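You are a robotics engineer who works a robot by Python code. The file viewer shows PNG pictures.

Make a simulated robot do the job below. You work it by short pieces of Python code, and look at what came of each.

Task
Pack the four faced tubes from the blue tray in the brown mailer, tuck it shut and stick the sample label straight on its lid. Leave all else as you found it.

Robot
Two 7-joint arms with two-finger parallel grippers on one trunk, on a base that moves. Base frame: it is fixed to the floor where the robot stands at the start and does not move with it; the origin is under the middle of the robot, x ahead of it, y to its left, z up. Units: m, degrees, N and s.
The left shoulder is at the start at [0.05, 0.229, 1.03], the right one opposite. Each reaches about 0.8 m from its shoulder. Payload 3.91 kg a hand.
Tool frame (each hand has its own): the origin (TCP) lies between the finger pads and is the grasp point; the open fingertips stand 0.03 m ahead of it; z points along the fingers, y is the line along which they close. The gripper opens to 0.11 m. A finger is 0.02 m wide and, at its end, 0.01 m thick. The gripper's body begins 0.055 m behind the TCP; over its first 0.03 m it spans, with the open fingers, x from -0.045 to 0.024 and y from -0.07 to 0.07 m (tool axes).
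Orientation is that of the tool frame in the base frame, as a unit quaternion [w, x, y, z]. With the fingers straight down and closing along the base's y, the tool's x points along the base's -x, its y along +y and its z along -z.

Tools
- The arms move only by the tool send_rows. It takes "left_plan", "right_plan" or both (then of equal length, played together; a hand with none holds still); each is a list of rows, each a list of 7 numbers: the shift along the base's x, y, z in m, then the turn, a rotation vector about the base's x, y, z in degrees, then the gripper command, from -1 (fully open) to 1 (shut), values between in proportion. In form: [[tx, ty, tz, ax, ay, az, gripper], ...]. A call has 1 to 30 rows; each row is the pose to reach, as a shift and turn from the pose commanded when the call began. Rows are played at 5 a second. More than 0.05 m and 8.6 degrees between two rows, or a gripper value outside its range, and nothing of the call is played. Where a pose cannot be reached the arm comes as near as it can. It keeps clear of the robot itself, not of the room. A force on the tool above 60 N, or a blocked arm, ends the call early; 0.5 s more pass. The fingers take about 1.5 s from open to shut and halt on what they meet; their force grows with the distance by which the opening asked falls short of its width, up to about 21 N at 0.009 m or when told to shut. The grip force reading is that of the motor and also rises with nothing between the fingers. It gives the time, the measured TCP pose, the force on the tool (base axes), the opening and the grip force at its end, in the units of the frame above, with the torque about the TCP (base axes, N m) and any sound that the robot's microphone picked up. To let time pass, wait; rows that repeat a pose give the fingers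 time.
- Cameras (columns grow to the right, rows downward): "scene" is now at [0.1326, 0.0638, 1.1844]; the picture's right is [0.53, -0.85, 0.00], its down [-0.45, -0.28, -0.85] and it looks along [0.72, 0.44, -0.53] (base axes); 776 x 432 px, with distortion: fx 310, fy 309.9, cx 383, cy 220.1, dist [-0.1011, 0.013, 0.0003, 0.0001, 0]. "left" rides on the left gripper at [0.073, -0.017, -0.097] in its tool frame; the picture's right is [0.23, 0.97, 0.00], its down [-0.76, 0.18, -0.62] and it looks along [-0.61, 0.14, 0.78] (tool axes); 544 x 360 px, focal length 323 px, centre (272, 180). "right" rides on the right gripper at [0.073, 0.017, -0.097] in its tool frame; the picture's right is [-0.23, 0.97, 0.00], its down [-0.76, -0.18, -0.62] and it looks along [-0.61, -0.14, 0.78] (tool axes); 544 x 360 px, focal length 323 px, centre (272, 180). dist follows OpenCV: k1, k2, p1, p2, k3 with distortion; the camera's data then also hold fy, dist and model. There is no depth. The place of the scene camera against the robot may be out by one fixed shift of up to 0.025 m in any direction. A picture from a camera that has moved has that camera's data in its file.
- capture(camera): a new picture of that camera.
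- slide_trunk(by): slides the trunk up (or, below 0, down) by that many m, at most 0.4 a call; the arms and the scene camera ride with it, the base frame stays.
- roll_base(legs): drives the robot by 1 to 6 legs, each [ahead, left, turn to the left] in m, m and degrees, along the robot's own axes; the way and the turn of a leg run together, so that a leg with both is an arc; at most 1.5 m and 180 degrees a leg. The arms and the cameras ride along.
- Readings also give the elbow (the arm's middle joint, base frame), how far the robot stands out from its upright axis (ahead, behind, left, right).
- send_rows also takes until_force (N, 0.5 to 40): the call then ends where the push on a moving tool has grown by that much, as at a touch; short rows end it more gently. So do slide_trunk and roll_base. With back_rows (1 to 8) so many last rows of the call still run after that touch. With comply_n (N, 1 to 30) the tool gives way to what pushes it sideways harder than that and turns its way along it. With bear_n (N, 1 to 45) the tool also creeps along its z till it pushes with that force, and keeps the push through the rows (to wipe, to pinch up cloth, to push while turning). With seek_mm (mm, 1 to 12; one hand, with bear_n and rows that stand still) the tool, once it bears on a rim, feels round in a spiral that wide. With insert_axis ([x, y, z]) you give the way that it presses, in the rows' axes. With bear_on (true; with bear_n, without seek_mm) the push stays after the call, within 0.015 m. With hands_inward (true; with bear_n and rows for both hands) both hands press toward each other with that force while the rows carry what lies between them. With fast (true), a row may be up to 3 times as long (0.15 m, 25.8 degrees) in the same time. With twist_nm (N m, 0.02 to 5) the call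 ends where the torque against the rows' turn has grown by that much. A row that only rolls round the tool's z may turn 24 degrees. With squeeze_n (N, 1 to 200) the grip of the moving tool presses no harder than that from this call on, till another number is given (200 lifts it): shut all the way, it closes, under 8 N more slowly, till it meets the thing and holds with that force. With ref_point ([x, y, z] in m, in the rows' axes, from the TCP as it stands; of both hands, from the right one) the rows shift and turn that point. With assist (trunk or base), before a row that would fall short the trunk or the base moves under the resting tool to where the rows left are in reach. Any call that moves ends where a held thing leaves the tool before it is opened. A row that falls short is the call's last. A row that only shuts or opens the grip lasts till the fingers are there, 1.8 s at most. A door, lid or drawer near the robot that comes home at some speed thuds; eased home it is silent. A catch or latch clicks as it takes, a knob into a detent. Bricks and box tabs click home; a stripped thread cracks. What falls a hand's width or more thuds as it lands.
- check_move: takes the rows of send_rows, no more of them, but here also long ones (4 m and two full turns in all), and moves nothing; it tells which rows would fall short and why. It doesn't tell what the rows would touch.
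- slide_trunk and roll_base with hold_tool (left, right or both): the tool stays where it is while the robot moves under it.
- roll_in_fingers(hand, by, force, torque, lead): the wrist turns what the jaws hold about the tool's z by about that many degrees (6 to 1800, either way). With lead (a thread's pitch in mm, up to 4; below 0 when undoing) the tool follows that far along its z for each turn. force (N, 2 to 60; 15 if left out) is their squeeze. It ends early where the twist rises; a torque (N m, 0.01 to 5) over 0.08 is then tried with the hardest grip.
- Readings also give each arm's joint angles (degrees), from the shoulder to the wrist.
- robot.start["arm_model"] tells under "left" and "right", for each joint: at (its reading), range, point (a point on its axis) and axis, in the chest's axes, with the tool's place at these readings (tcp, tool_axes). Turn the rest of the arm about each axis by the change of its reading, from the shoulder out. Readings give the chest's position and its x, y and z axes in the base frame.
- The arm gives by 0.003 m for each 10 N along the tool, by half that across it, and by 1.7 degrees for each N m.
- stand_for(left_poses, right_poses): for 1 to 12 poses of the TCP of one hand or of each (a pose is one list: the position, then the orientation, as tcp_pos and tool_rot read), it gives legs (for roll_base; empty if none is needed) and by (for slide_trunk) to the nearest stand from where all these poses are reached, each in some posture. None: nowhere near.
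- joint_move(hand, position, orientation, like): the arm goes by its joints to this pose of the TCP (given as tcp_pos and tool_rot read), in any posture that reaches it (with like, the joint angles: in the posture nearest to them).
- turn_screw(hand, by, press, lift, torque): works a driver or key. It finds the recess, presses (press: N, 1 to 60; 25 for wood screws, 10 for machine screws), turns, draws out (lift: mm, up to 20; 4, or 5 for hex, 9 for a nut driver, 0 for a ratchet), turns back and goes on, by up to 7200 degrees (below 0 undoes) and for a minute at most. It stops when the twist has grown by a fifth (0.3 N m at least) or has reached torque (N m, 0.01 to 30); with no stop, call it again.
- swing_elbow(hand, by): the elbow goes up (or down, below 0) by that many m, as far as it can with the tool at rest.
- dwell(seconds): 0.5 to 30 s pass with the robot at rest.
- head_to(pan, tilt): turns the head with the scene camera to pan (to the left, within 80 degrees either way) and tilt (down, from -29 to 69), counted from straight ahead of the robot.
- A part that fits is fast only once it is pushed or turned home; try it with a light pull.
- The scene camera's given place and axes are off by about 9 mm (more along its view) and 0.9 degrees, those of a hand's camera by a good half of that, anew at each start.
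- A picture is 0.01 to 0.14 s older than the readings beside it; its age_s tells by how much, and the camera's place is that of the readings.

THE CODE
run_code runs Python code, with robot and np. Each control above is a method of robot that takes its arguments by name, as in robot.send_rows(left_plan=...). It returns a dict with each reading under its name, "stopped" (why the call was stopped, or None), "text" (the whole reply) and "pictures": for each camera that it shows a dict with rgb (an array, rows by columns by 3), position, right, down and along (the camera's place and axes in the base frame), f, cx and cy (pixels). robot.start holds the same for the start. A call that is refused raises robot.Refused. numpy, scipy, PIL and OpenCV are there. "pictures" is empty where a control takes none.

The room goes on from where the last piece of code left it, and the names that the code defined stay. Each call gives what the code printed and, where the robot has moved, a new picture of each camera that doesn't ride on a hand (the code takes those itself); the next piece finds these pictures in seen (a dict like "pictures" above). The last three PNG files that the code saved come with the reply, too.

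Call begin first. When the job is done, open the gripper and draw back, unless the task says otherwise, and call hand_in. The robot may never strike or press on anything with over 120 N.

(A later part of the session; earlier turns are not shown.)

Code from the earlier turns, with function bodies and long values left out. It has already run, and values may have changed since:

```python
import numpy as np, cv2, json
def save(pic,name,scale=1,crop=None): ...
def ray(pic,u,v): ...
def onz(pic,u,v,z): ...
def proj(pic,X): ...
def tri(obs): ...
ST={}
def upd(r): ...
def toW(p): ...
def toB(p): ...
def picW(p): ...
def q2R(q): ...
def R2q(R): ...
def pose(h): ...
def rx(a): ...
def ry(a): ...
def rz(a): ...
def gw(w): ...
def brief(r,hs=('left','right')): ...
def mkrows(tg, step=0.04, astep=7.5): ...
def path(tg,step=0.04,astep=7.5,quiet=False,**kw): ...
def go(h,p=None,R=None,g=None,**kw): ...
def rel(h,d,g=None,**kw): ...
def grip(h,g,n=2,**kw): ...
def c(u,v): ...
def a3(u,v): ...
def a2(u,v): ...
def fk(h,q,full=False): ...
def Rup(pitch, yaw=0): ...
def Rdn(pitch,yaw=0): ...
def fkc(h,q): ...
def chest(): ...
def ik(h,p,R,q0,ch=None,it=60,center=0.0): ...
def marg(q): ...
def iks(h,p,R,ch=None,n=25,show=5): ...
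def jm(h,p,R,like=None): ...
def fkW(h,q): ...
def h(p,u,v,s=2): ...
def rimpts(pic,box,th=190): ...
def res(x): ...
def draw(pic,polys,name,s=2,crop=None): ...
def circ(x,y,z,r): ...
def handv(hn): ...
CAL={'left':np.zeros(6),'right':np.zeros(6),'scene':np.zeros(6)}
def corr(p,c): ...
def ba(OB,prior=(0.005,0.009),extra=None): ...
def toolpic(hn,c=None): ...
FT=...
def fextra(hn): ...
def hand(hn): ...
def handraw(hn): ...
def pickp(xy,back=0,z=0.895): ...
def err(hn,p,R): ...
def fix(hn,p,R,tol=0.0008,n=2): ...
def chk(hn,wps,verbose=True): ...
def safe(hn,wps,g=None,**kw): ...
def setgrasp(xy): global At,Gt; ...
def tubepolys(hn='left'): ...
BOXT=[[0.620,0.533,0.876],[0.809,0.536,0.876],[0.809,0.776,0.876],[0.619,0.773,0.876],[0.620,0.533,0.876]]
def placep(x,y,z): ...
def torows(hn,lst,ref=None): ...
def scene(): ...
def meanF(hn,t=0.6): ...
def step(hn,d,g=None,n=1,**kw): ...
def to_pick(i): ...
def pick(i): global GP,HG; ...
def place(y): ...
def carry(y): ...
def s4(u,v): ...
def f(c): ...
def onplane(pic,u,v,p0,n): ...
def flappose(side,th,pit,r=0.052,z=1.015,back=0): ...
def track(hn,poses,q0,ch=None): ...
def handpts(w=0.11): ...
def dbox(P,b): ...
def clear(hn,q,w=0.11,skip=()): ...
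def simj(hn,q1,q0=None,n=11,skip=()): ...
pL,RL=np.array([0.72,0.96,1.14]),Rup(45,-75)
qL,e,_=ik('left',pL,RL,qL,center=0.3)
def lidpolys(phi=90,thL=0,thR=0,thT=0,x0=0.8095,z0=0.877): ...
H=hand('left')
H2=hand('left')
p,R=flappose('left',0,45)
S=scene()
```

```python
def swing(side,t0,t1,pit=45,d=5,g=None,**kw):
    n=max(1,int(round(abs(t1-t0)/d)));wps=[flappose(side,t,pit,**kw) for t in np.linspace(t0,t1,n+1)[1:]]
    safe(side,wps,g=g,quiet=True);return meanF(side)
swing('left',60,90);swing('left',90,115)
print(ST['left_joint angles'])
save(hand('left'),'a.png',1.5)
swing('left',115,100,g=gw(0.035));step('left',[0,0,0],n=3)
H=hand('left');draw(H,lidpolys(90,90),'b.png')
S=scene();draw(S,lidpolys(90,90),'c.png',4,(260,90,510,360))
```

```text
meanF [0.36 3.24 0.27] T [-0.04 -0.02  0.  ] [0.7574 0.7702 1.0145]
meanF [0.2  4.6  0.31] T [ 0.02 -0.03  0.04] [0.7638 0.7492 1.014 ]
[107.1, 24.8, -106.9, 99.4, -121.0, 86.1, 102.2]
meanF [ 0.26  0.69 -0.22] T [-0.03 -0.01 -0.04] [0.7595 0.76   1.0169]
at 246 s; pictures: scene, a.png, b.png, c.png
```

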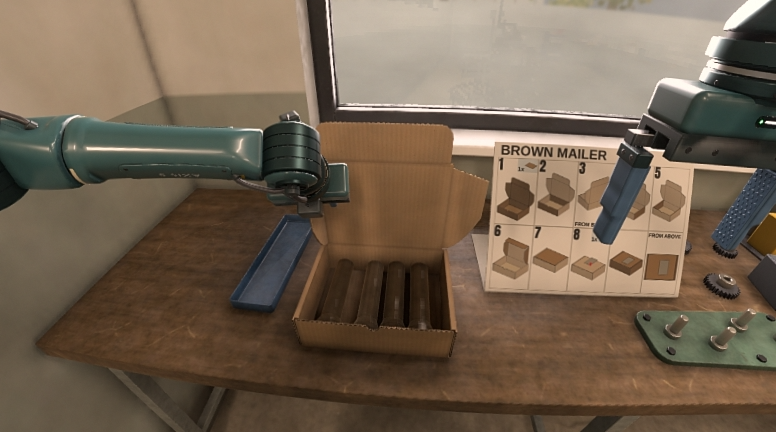

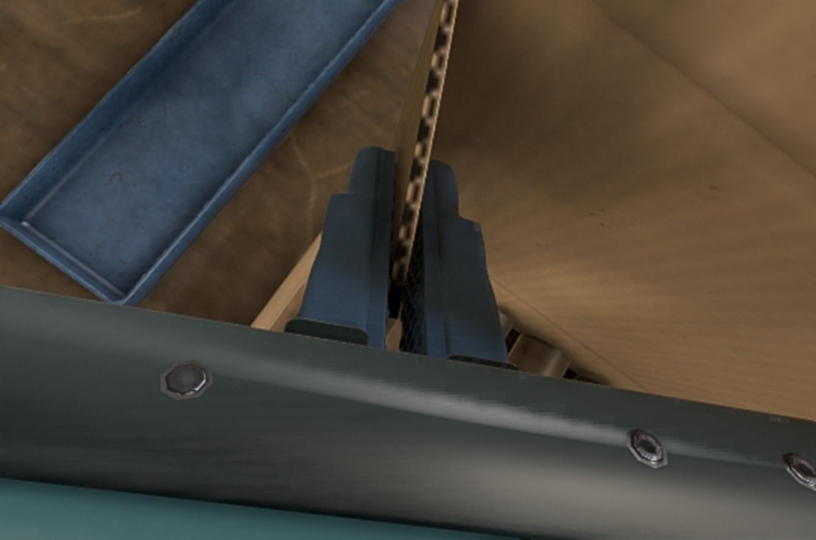

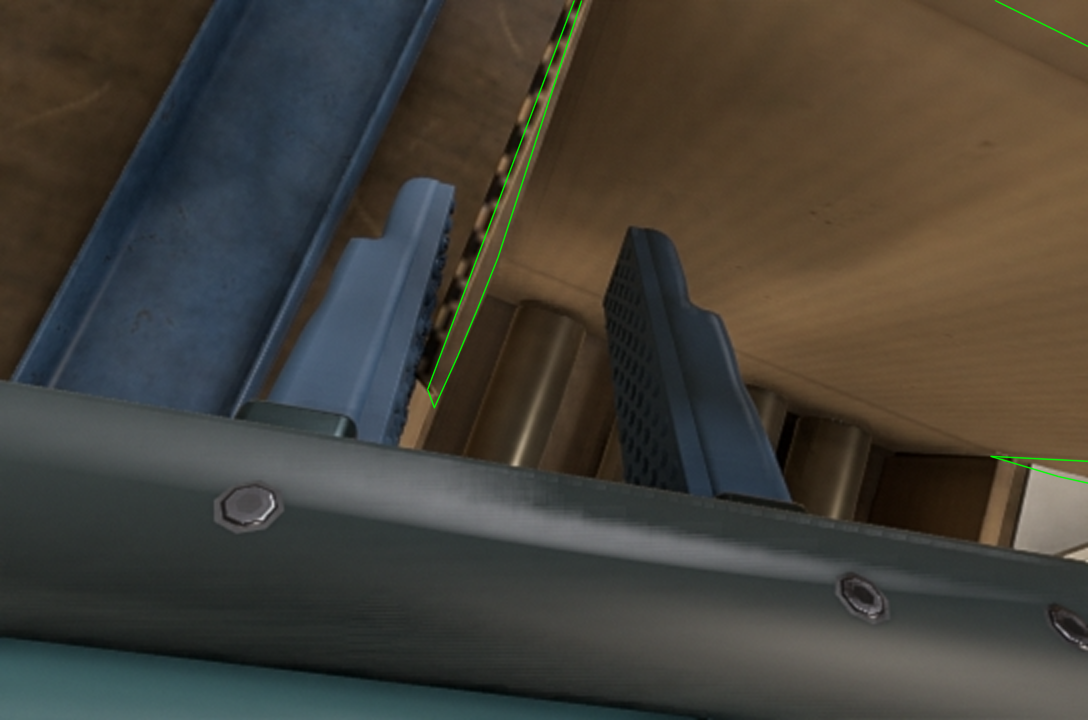

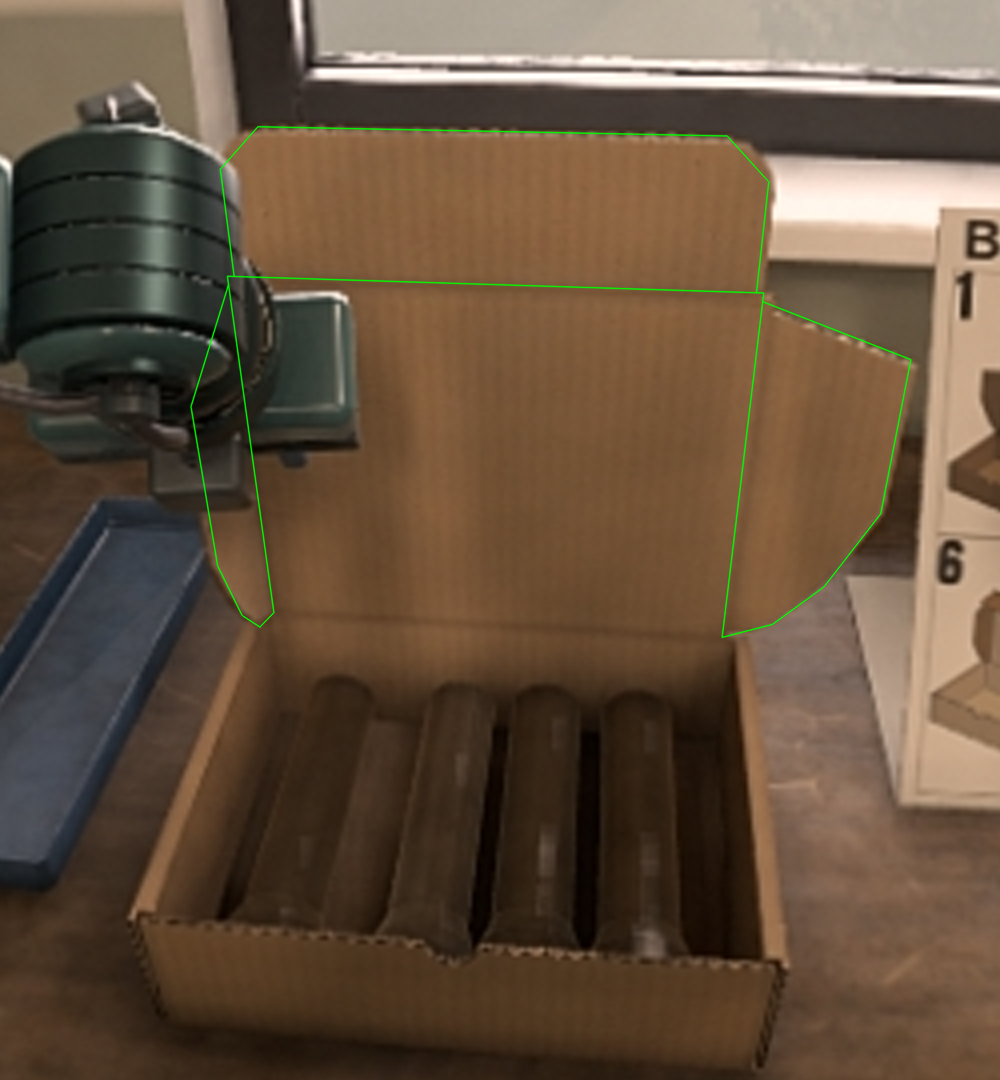

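```python
swing('left',100,80,g=gw(0.045));step('left',[0,0,0],n=3)
H=hand('left');draw(H,lidpolys(90,80)+[lidpolys(90,t)[1][:3] for t in(60,70,90)],'b.png')
r=upd(robot.dwell(seconds=5))
H=hand('left');draw(H,lidpolys(90,80)+[lidpolys(90,t)[1][:3] for t in(60,70,90)],'c.png')
```

```text
meanF [-0.2  -0.01 -0.06] T [-0.01 -0.01  0.04] [0.7593 0.779  1.0139]
at 253 s; pictures: scene, b.png, c.png
```

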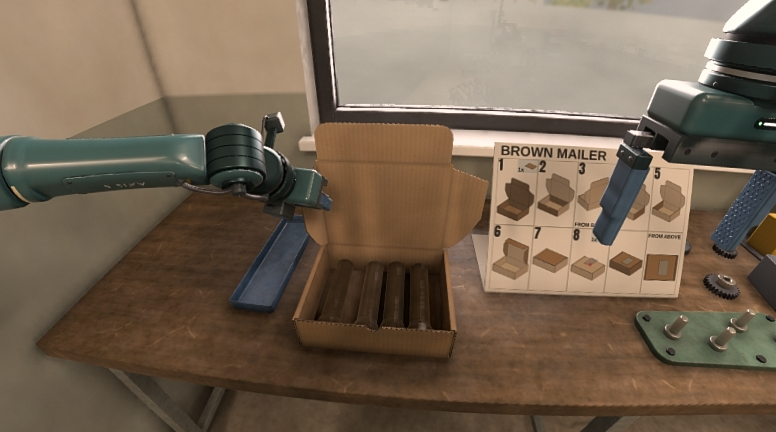

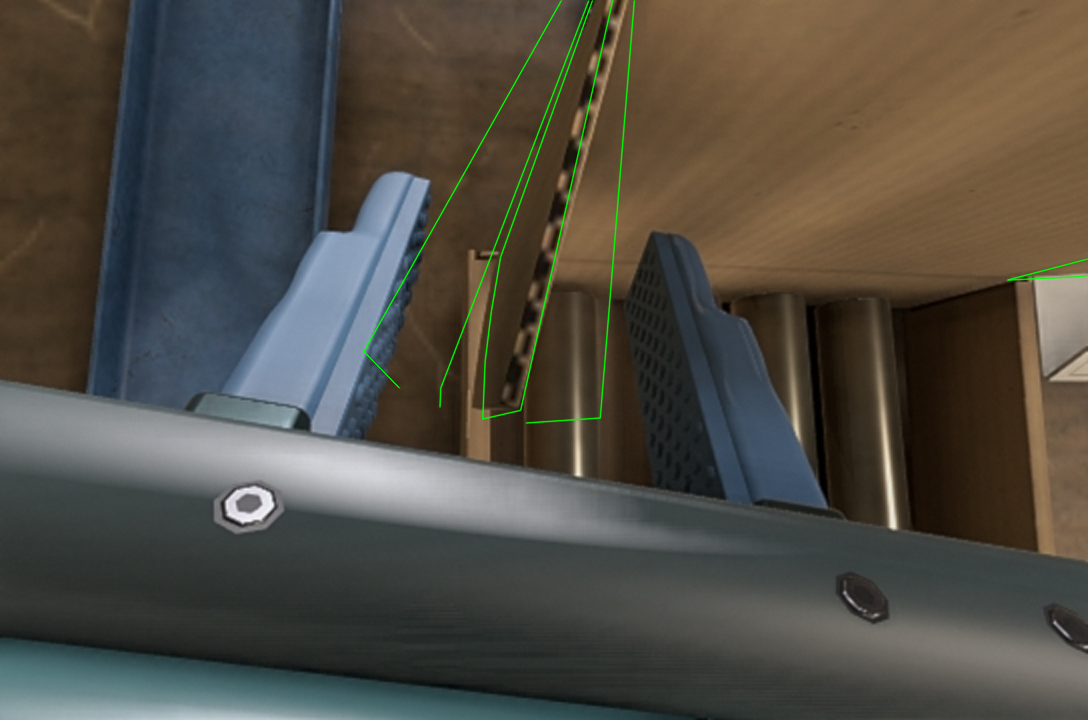

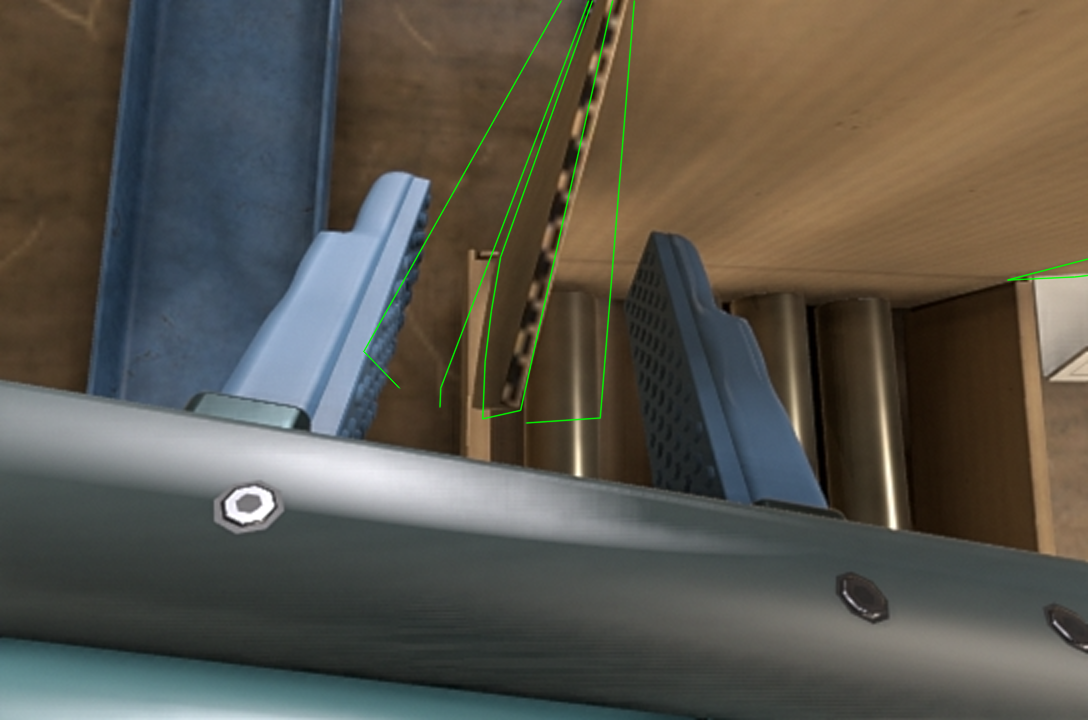

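```python
CRL=np.array([0.8105,0.7695])
swing('left',80,82,g=gw(0.0045));step('left',[0,0,0],n=2)
swing('left',82,115);swing('left',115,130)
save(hand('left'),'a.png',1.5)
swing('left',130,95);step('left',[0,0,0],g=gw(0.045),n=3)
H=hand('left');draw(H,lidpolys(90,95)+[lidpolys(90,t)[1][:3] for t in(85,105)]+[BOXT],'b.png')
S=scene();draw(S,lidpolys(90,95)+[BOXT],'c.png',4,(260,90,510,360))
```

```text
meanF [ 0.46  0.39 -0.47] T [-0.01 -0.01  0.  ] [0.7593 0.7758 1.0147]
meanF [ 0.19  1.79 -0.39] T [-0.02  0.01 -0.01] [0.7637 0.7484 1.0148]
meanF [-0.33  2.49  0.86] T [ 0.01 -0.01 -0.03] [0.7716 0.7361 1.0144]
meanF [-0.01  0.52 -0.58] T [ 0.01 -0.    0.01] [0.7573 0.7645 1.0154]
at 263 s; pictures: scene, a.png, b.png, c.png
```

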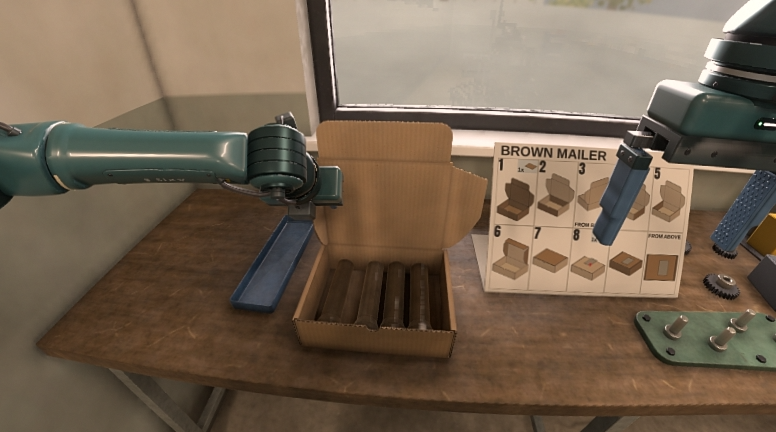

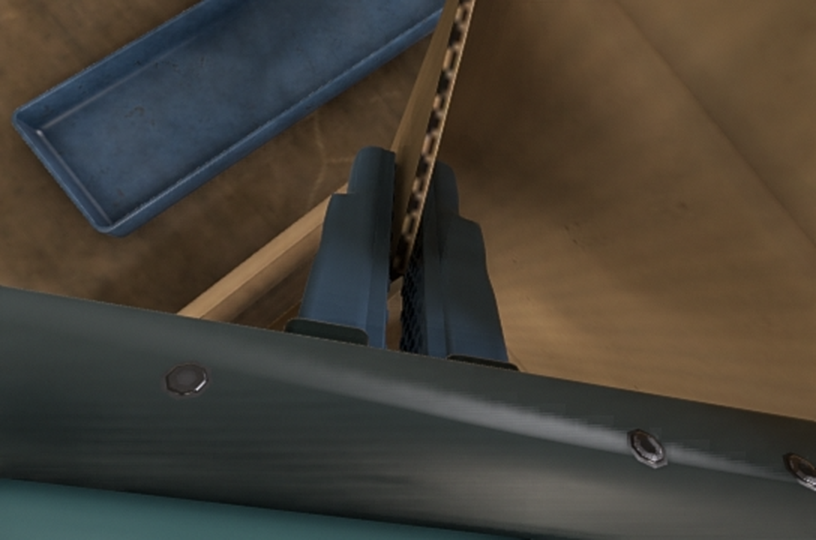

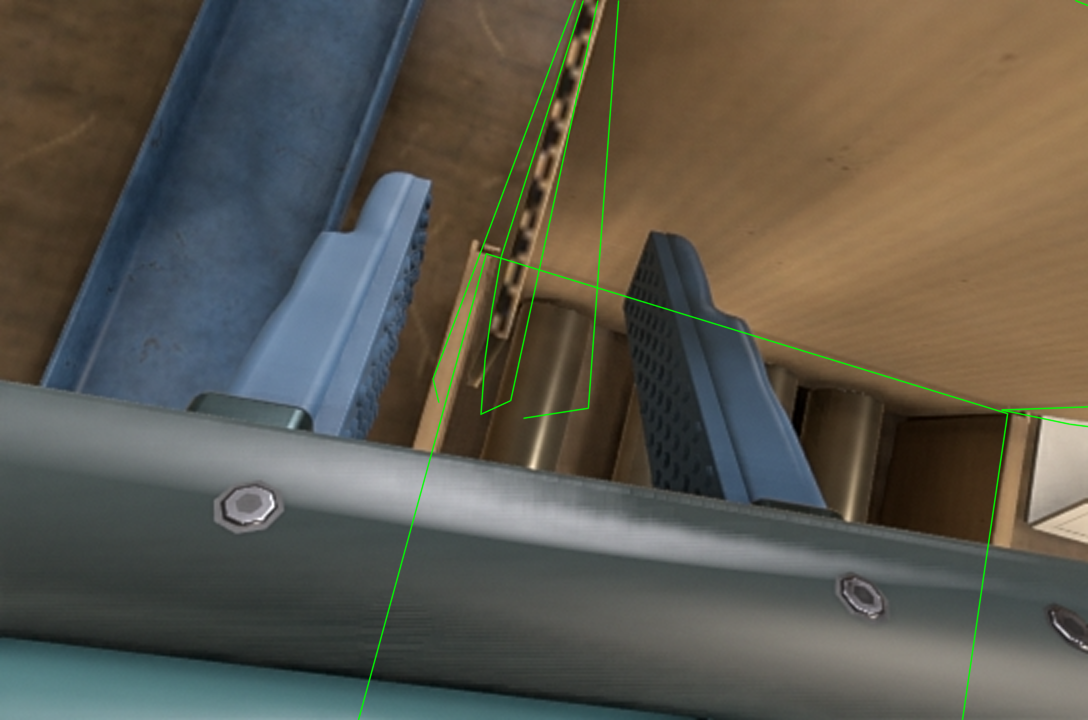

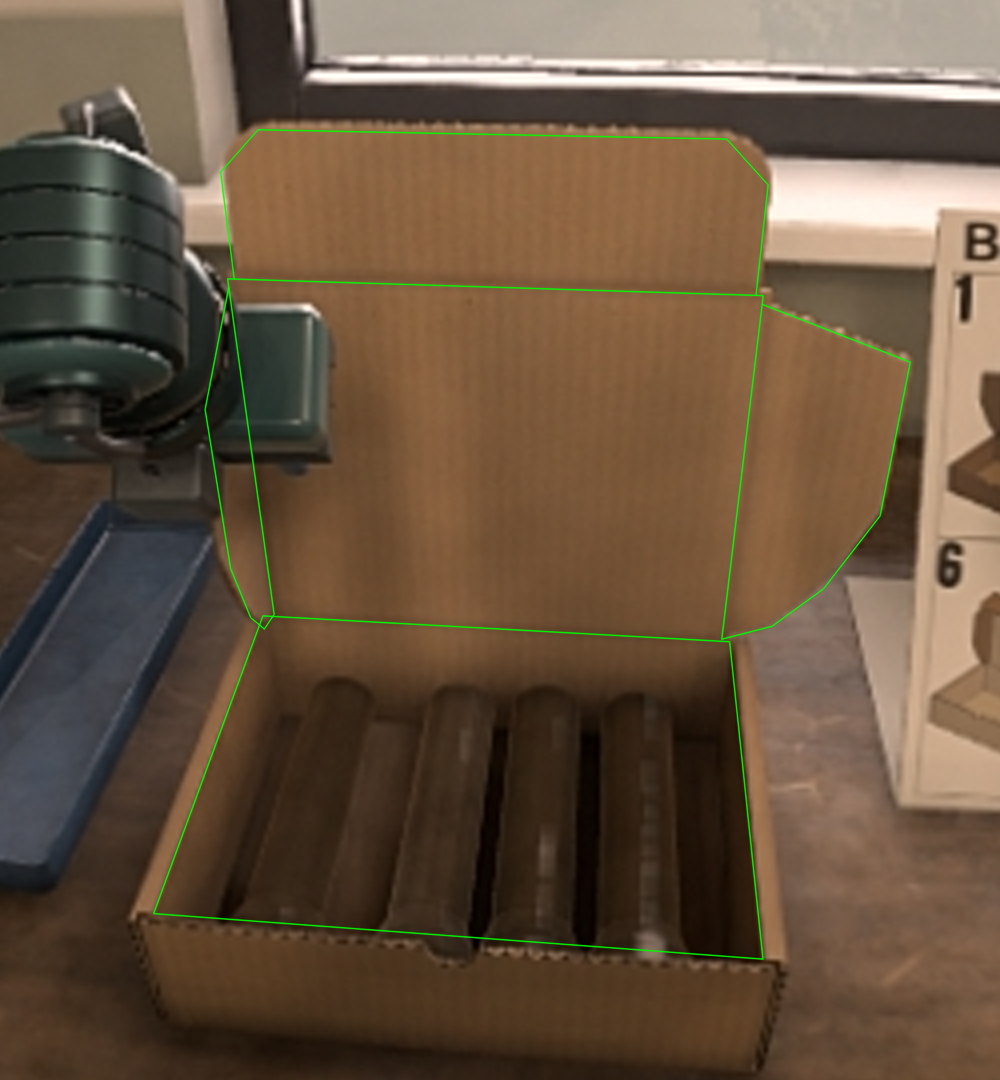

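```python
CRL=np.array([0.817,0.7695])
swing('left',95,93);step('left',[0,0,0],g=gw(0.0045),n=3)
swing('left',93,120);swing('left',120,132)
swing('left',132,98);step('left',[0,0,0],g=gw(0.045),n=3)
H=hand('left');draw(H,lidpolys(93,95)+[lidpolys(93,t)[1][:3] for t in(85,105)]+[BOXT],'b.png')
p,R=flappose('left',98,45,back=0.08);safe('left',[(p,R)],step=0.02)
H=hand('left');draw(H,lidpolys(93,95)+[BOXT],'c.png')
```

```text
!! left off target by 0.0031 m 0.4 deg
meanF [ 0.11 -0.04  0.07] T [-0.04  0.    0.02] [0.7646 0.7694 1.0167]
meanF [0.37 4.3  0.27] T [ 0.07 -0.04  0.12] [0.7718 0.7429 1.0141]
meanF [-0.61  3.12  0.14] T [0.09 0.02 0.01] [0.778  0.7355 1.0144]
meanF [0.04 1.97 0.34] T [ 0.08 -0.02  0.1 ] [0.7659 0.761  1.0163]
t=274.0 stopped=None
 left: pW=[0.7083 0.753  1.0715] z=[ 0.697  0.101 -0.71 ] y=[ 0.138 -0.99  -0.005] F=[-0.  -0.4  0.6] T=[-0.01  0.03  0.02] w=0.0449 g=0.3
     j=[114.9, 36.7, -102.4, 116.1, -116.1, 81.8, 89.8] el=[0.49  1.021 1.228]
 left joints allow a turn about the tool's z of: [270.0, -110.0]
 chestW=[0.198 0.623 1.125] head=0.0
at 274 s; pictures: scene, b.png, c.png
```

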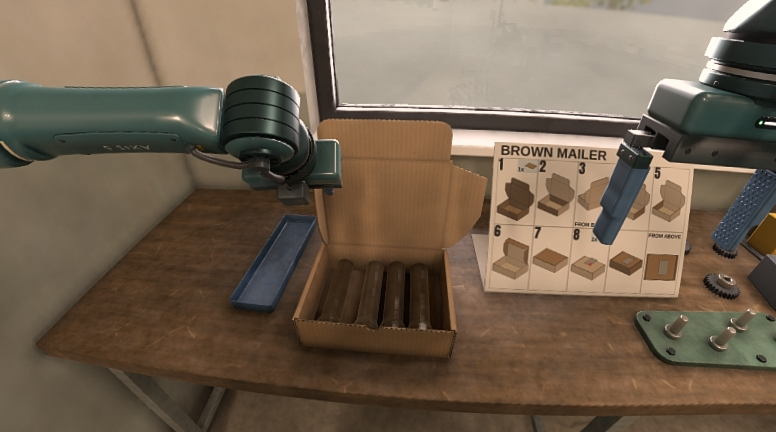

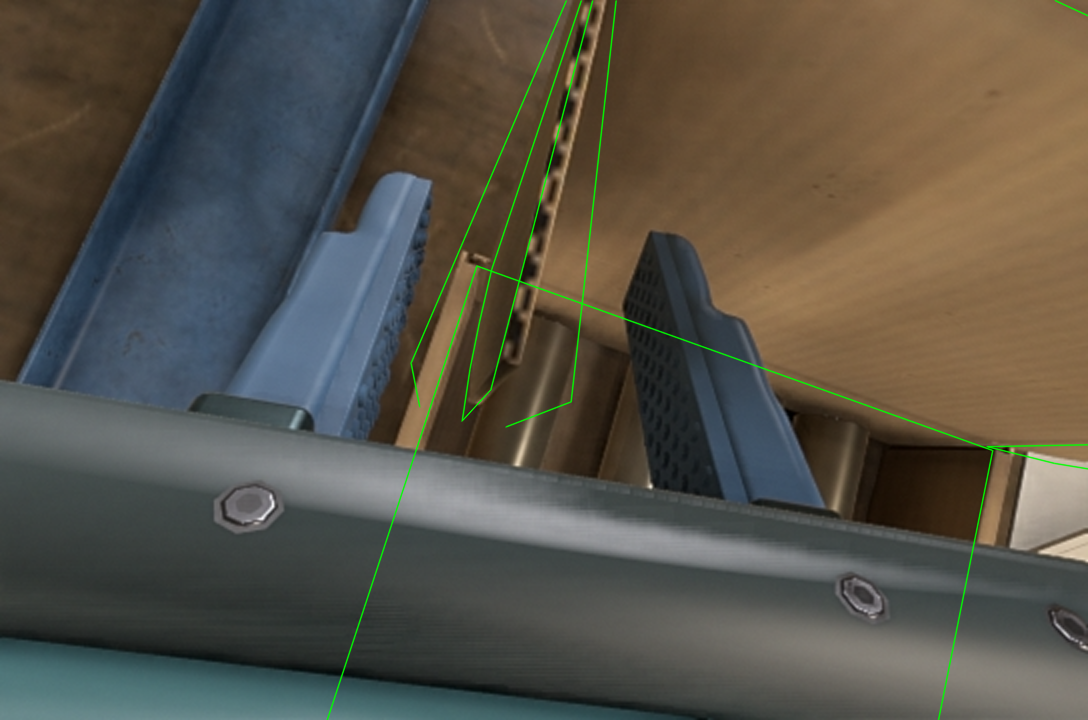

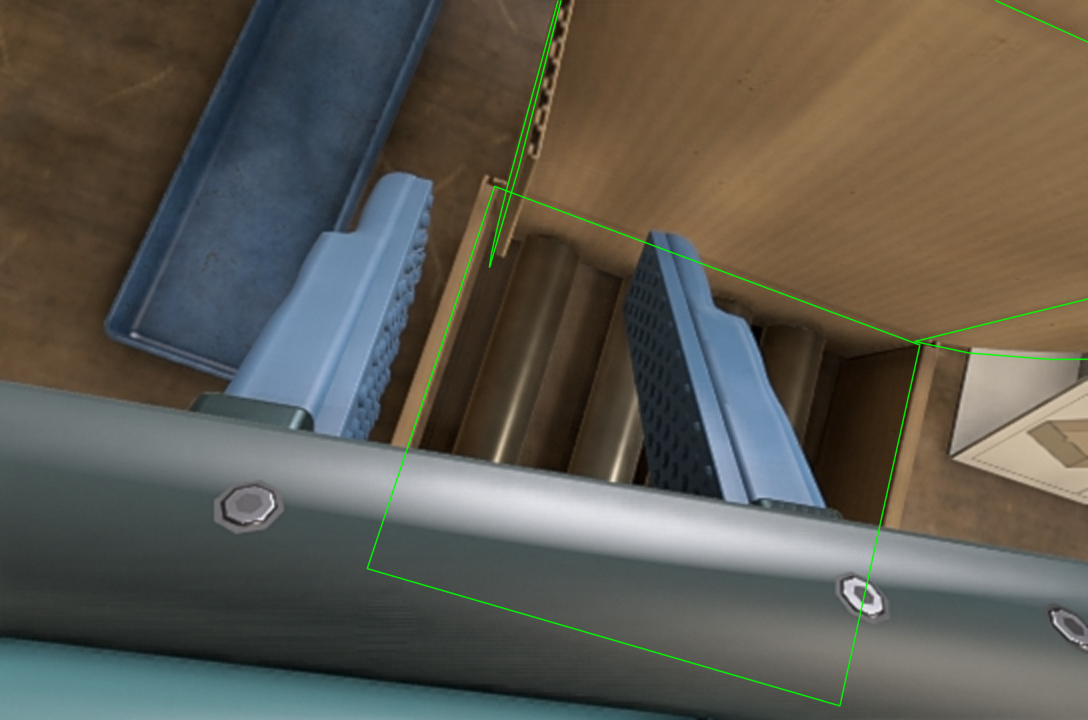

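```python
safe('left',[([0.66,0.90,1.08],Rup(45,-30))],quiet=True)
VR=[]
safe('right',[([0.58,0.50,1.10],Rdn(90,20))]);VR.append(handraw('right'));save(VR[-1],'a.png',2)
for s in (1,-1): chk('right',[([0.66,0.48,1.10],Rup(90,90*s)),([0.68,0.46,1.08],Rup(45,60))])
```

```text
t=276.9 stopped=None
 right: pW=[0.5809 0.5005 1.0995] z=[ 0.    -0.002 -1.   ] y=[-0.347  0.938 -0.002] F=[ 0.2 -0.3 -0.7] T=[-0.02 -0.02  0.03] w=0.1098 g=0.0
     j=[114.7, 37.1, -88.0, 109.3, -65.5, 99.2, -125.9] el=[0.485 0.219 1.236]
 right joints allow a turn about the tool's z of: [330.0, -50.0]
 chestW=[0.199 0.623 1.125] head=0.0
every row is in reach
right hand would fall short: row 1, 2 (row 1: joint 6, 7 at its end (1 is at the shoulder); short by 0.033 m and 27.0 degrees; another posture of the arm reaches the last pose; with assist the robot looks for a place from which the rows are in reach)
at 277 s; pictures: scene, a.png
```

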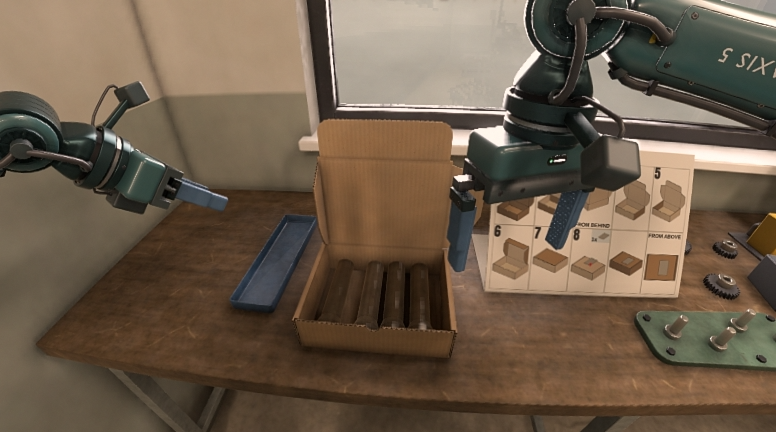

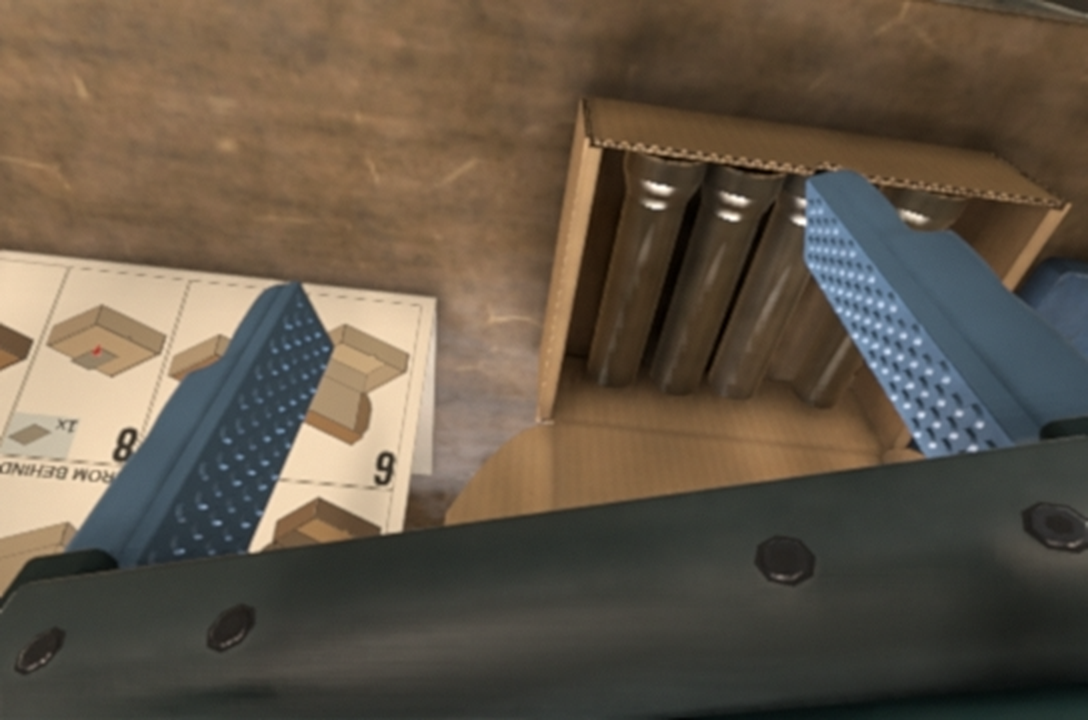

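```python
safe('right',[([0.68,0.52,1.08],Rup(90,100))]);VR.append(handraw('right'));save(VR[-1],'a.png',2)
safe('right',[([0.67,0.60,1.08],Rup(45,20))]);VR.append(handraw('right'));save(VR[-1],'b.png',2)
safe('right',[([0.66,0.56,1.08],Rup(45,75))]);VR.append(handraw('right'));save(VR[-1],'c.png',2)
```

```text
t=280.1 stopped=None
 right: pW=[0.6801 0.5194 1.0811] z=[-0.    -0.003 -1.   ] y=[ 0.986  0.164 -0.001] F=[ 0.1 -0.3  0.3] T=[0.04 0.02 0.  ] w=0.1098 g=0.1
     j=[117.8, 25.7, -103.0, 86.2, -65.2, 91.7, -41.7] el=[0.506 0.277 1.255]
 right joints allow a turn about the tool's z of: [230.0, -130.0]
 chestW=[0.199 0.623 1.125] head=0.0
t=283.2 stopped=None
 right: pW=[0.6695 0.6006 1.0799] z=[ 0.666  0.241 -0.706] y=[ 0.343 -0.939  0.003] F=[-0.  -0.6 -0.4] T=[-0.02  0.02  0.  ] w=0.1098 g=0.1
     j=[125.3, 27.3, -109.4, 118.4, -109.3, 59.5, 80.9] el=[0.483 0.268 1.286]
 right joints allow a turn about the tool's z of: [100.0, -270.0]
 chestW=[0.2   0.624 1.125] head=0.0
t=285.2 stopped=None
 right: pW=[0.6597 0.5593 1.0793] z=[ 0.176  0.685 -0.707] y=[ 0.968 -0.251 -0.002] F=[-0.7  0.   0.5] T=[-0.03  0.02 -0.01] w=0.1098 g=0.1
     j=[109.0, 47.5, -97.0, 108.4, -61.7, 49.6, -19.9] el=[0.46  0.181 1.198]
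 right joints allow a turn about the tool's z of: [240.0, -160.0]
 chestW=[0.2   0.624 1.125] head=0.0
at 285 s; pictures: scene, a.png, b.png, c.png
```

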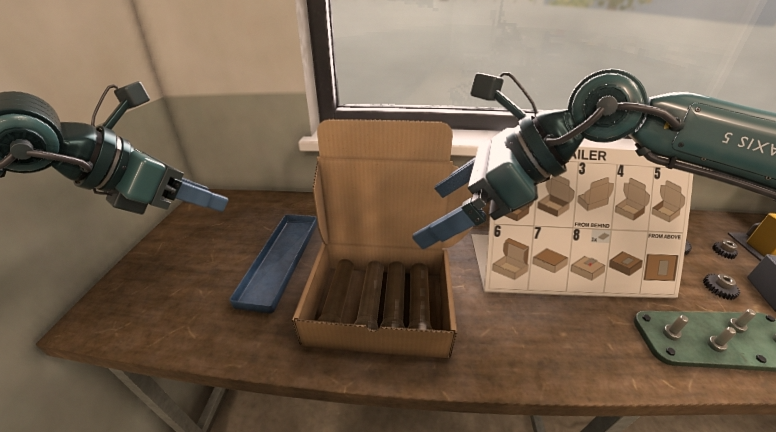

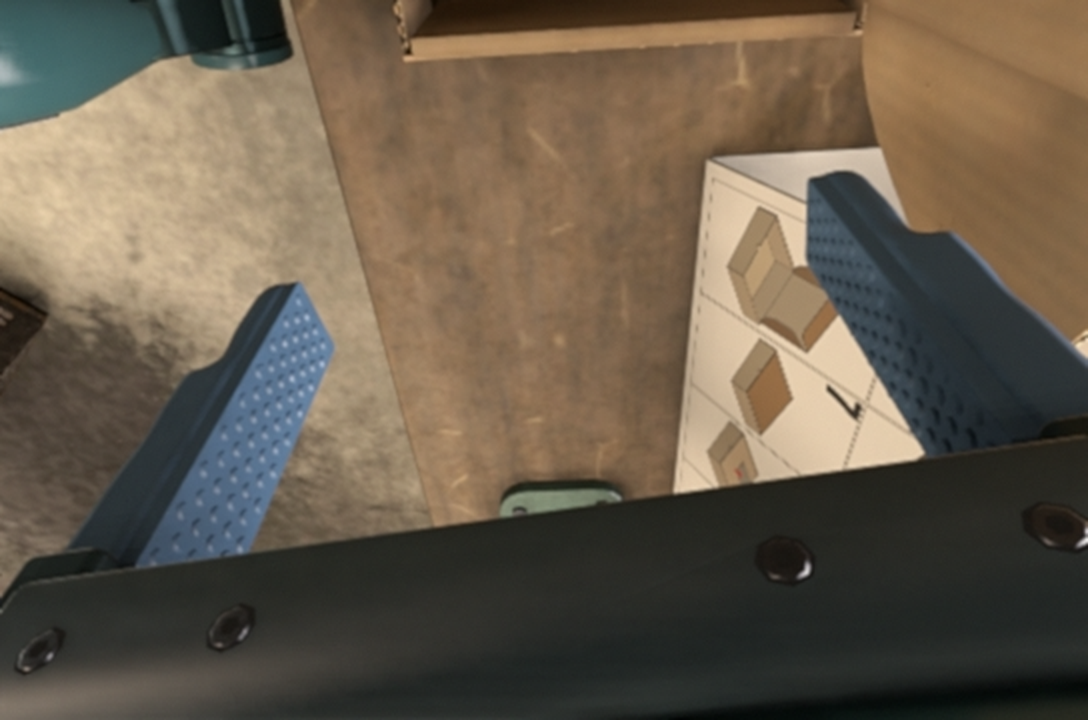

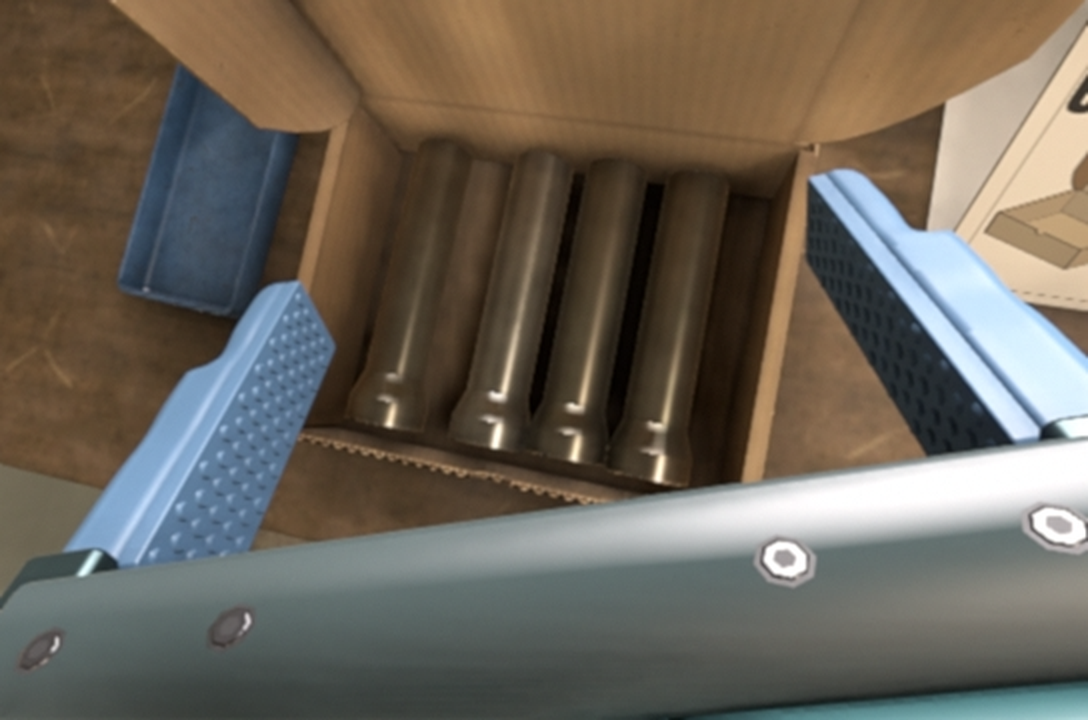

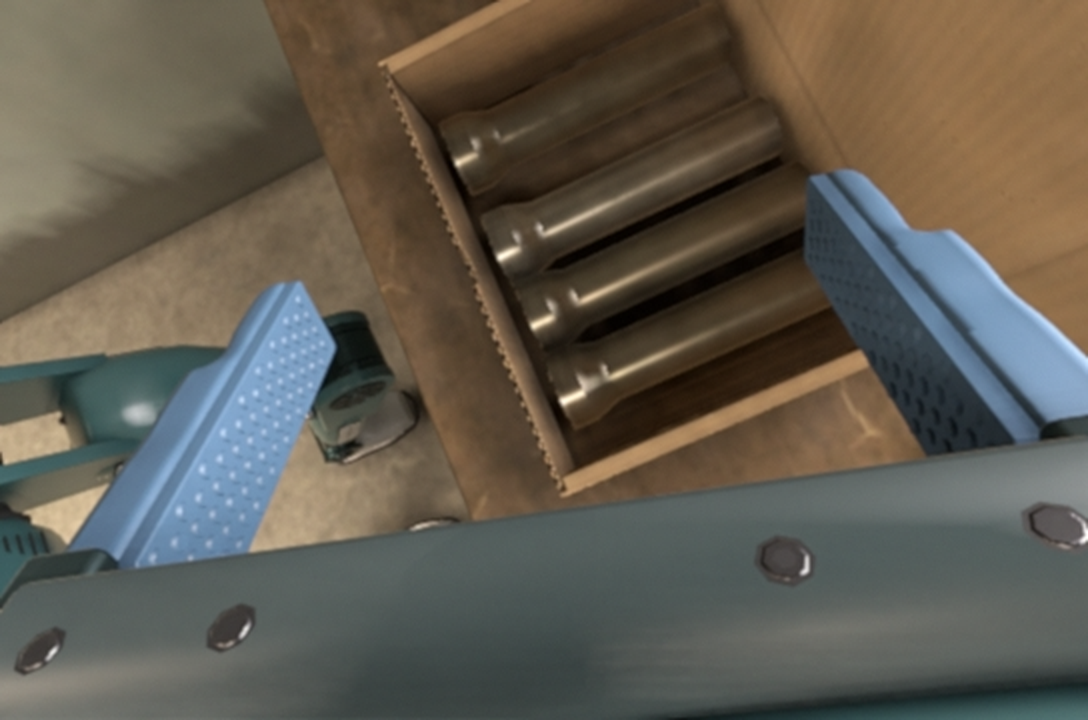

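```python
FT['right']=[(299,282,[.0095,-.055,.03]),(335,347,[-.0095,-.055,.03]),(808,180,[.0095,.055,.03]),(806,257,[-.0095,.055,.03])]
OBR={'FRt':[h(VR[0],582,139),h(VR[1],404,62),h(VR[3],561,496)],'FLt':[h(VR[0],1070,205),h(VR[3],379,64)],'BRt':[h(VR[0],537,421),h(VR[1],862,35),h(VR[2],819,145)],'card':[h(VR[0],436,297),h(VR[1],706,160)]}
cR,PR=ba(OBR,extra=fextra('right'));print(fextra('right')(cR)*2);CAL['right']=cR
CRR=np.array([0.8225,0.5385])
p,R=flappose('right',0,45,back=0.075)
q,e,_=ik('right',p,R,ST['right_joint angles'],center=0.3);print(q,e,clear('right',q,0.05))
q,e,_=ik('right',*flappose('right',0,45),q,center=0.3);print(q,e,clear('right',q,0.05,skip=('lid',)))
```

```text
cal [-0.0012 -0.0018  0.0032] [-0.1025  0.1032 -0.4032] sd [0.0008 0.0009 0.0009 0.0037 0.0023 0.0036] rms 0.49928136007277873
FRt [0.6166 0.5238 0.8769] [[2.2, -0.1], [0.2, -0.0], [0.2, 1.2]]
FLt [0.6177 0.7811 0.8764] [[-0.2, -0.1], [-0.1, -0.2]]
BRt [0.8121 0.5235 0.875 ] [[0.1, -0.1], [-0.1, 0.0], [0.0, -0.2]]
card [0.7677 0.4439 0.805 ] [[-0.2, 0.1], [-0.1, -0.2]]
[ 0.2614 -0.2221  0.0407  0.0681 -1.2072 -1.1643 -1.2615  0.9931]
[ 97.5709  29.2534 -89.6404  40.6406 -44.8382  87.4565 -76.527 ] 3.1743990304218445e-07 ('card7', 0.006)
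[ 92.0286  27.3279 -88.9626  47.2036 -47.1807  78.0883 -73.8445] 9.209569334912415e-08 ('card6', 0.0)
at 285 s; pictures: none, as the robot has not moved
```

```python
def lidpolys(phi=90,thL=0,thR=0,thT=0,x0=0.8095,z0=0.877,yc=0.6525):
    a=np.radians(phi);u=np.array([-np.cos(a),0,np.sin(a)]);n=np.array([-np.sin(a),0,-np.cos(a)])
    O=np.array([x0,yc,z0]);Y=np.array([0,1.,0]);out=[];w=0.115
    out.append([O-Y*w,O-Y*w+u*0.187,O+Y*w+u*0.187,O+Y*w])
    for s,th in((1,thL),(-1,thR)):
        t=np.radians(th);d=s*Y*np.cos(t)+n*np.sin(t)
        out.append([O+Y*s*w+u*a_+d*b_ for a_,b_ in[(0.183,0),(0.159,0.066),(0.079,0.066),(0.035,0.046),(0.01,0.024),(0,0)]])
    t=np.radians(thT);d=u*np.cos(t)+n*np.sin(t)
    out.append([O+u*0.187+Y*y+d*b_ for y,b_ in[(-.112,0),(-.112,0.048),(-.094,0.066),(.094,0.066),(.112,0.048),(.112,0)]])
    return out
BOXT=[[0.620,0.532,0.876],[0.809,0.532,0.876],[0.809,0.773,0.876],[0.620,0.773,0.876],[0.620,0.532,0.876]]
CRR=np.array([0.8225,0.5375])
p,R=flappose('right',25,45,back=0.07)
q,e,_=ik('right',p,R,ST['right_joint angles'],center=0.3);print(q,e,clear('right',q,0.08))
q,e,_=ik('right',*flappose('right',25,45),q,center=0.3);print(q,e,clear('right',q,0.08,skip=('lid',)))
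safe('right',[([0.70,0.45,1.09],R),(p,R)],g=gw(0.08))
H=hand('right');draw(H,lidpolys(95,98)+[BOXT],'a.png')
S=scene();draw(S,lidpolys(95,98)+[BOXT],'c.png',4,(280,70,600,360))
```

```text
[100.0106  48.8955 -91.7309  82.7593 -58.9461  58.6006 -36.8102] 2.2859964045255778e-09 ('lid', 0.02)
[ 93.0147  41.7771 -90.3004  79.2242 -63.9277  53.112  -35.383 ] 5.073208645850151e-09 ('card5', 0.019)
t=286.8 stopped=None
 right: pW=[0.7804 0.4444 1.0667] z=[ 0.301  0.635 -0.712] y=[ 0.905 -0.426  0.002] F=[ 0.3 -0.2 -0.9] T=[-0.   -0.01  0.03] w=0.08 g=0.0
     j=[104.6, 48.3, -97.7, 82.3, -55.2, 57.0, -38.0] el=[0.463 0.176 1.177]
 right joints allow a turn about the tool's z of: [240.0, -140.0]
 chestW=[0.199 0.624 1.123] head=0.0
at 287 s; pictures: scene, a.png, c.png
```

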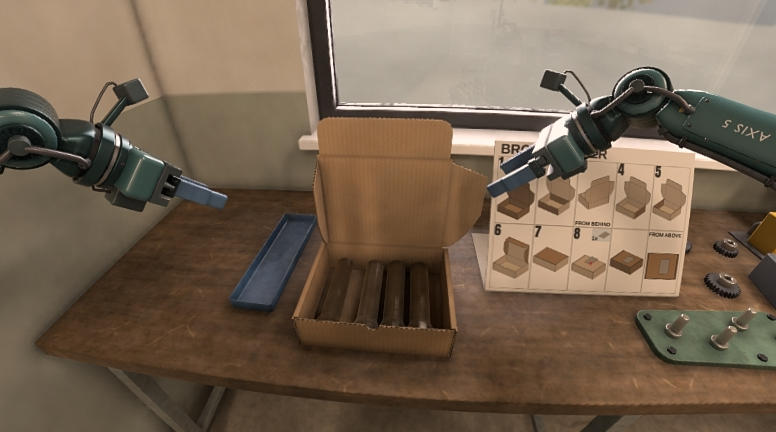

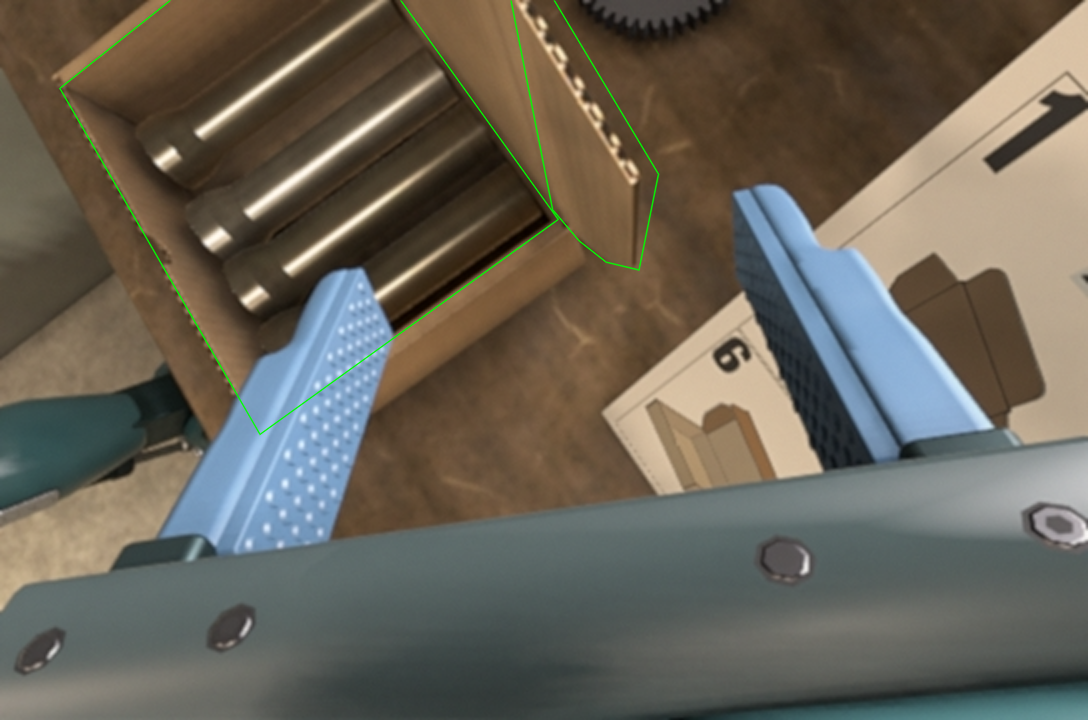

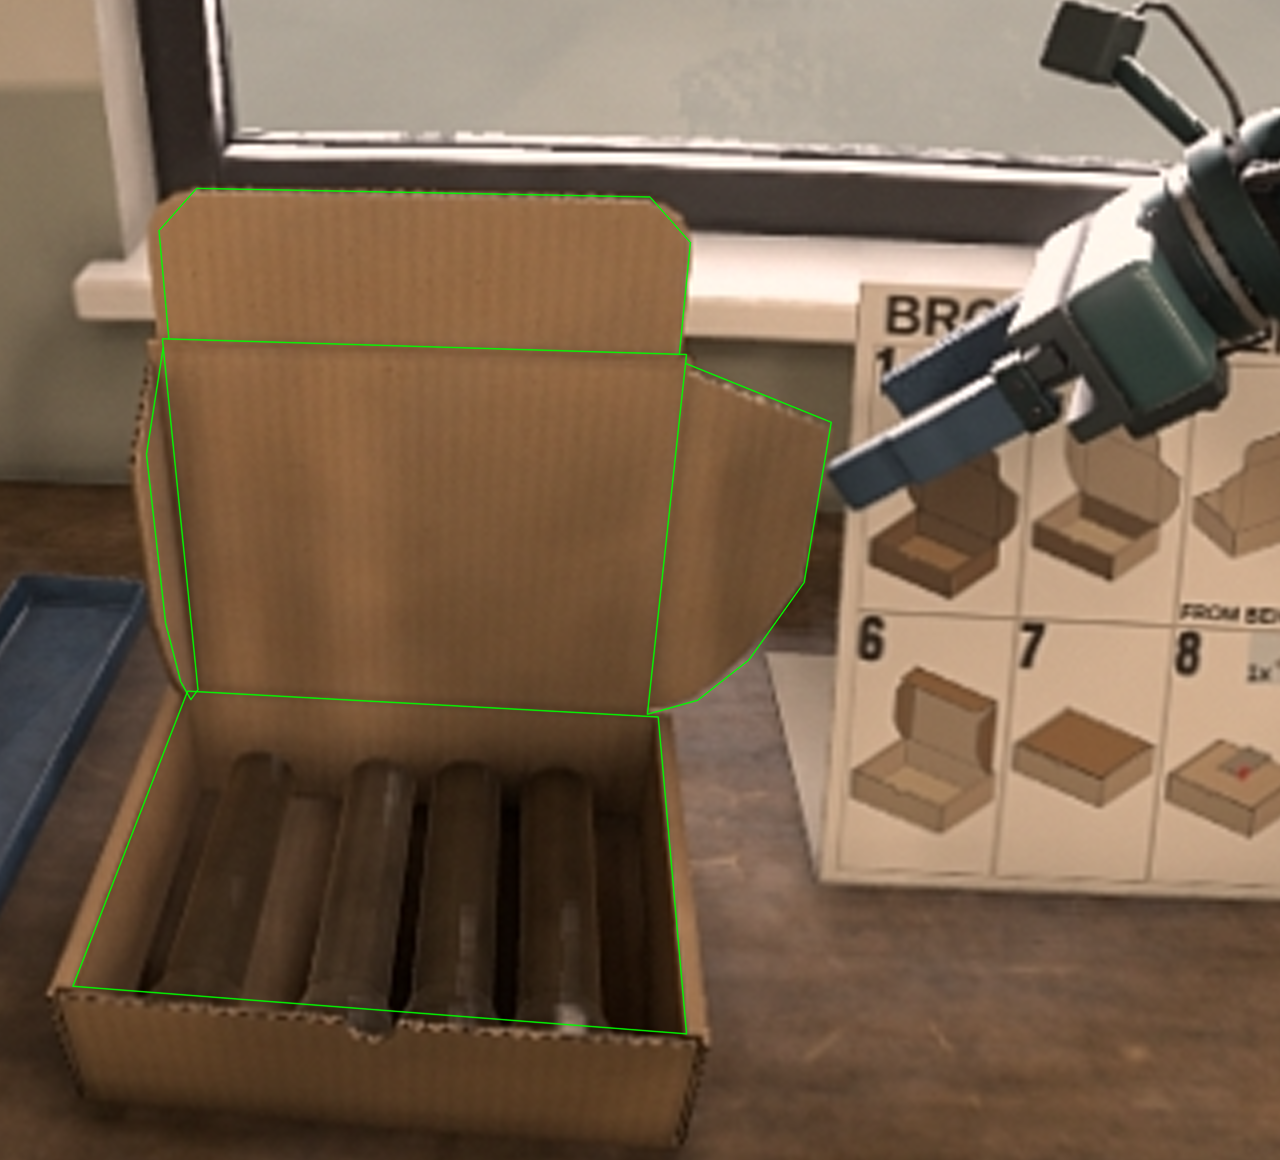

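```python
CRR=np.array([0.817,0.538])
p,R=flappose('right',25,45);go('right',p,R,step=0.012,quiet=True);fix('right',p,R,n=1);meanF('right')
for w in(0.05,0.03,0.015,0.0045): step('right',[0,0,0],g=gw(w),n=2)
meanF('right');save(hand('right'),'a.png',1.3)
swing('right',25,60);swing('right',60,90);swing('right',90,115);swing('right',115,132)
save(hand('right'),'b.png',1.3)
swing('right',132,98);step('right',[0,0,0],g=gw(0.045),n=3)
H=hand('right');draw(H,lidpolys(95,98,98)+[lidpolys(95,0,t)[2][:3] for t in(90,105)]+[BOXT],'c.png')
```

```text
fix right [0.7943 0.4924 1.0146] [0.0018 0.2719]
meanF [-0.4   0.09 -0.02] T [-0.02 -0.   -0.03] [0.7943 0.4925 1.0146]
STOP stopped in row 2 (right hand): the held thing left the tool; the commanded pose is now the measured one
meanF [ 0.48 -1.38 -0.42] T [0.06 0.03 0.12] [0.794  0.4918 1.0142]
meanF [ 0.25 -2.5  -0.27] T [-0.01 -0.02  0.04] [0.7723 0.5114 1.016 ]
meanF [ 0.48 -3.41 -0.37] T [ 0.06  0.01 -0.06] [0.7649 0.5372 1.0151]
meanF [-0.04 -3.71  0.41] T [ 0.   -0.02 -0.01] [0.7692 0.5606 1.0146]
meanF [-0.41 -2.36  0.12] T [-0.01  0.    0.02] [0.779  0.5744 1.0164]
meanF [-0.21 -0.08 -0.03] T [ 0.04 -0.01  0.03] [0.7645 0.5465 1.0141]
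at 306 s; pictures: scene, a.png, b.png, c.png
```

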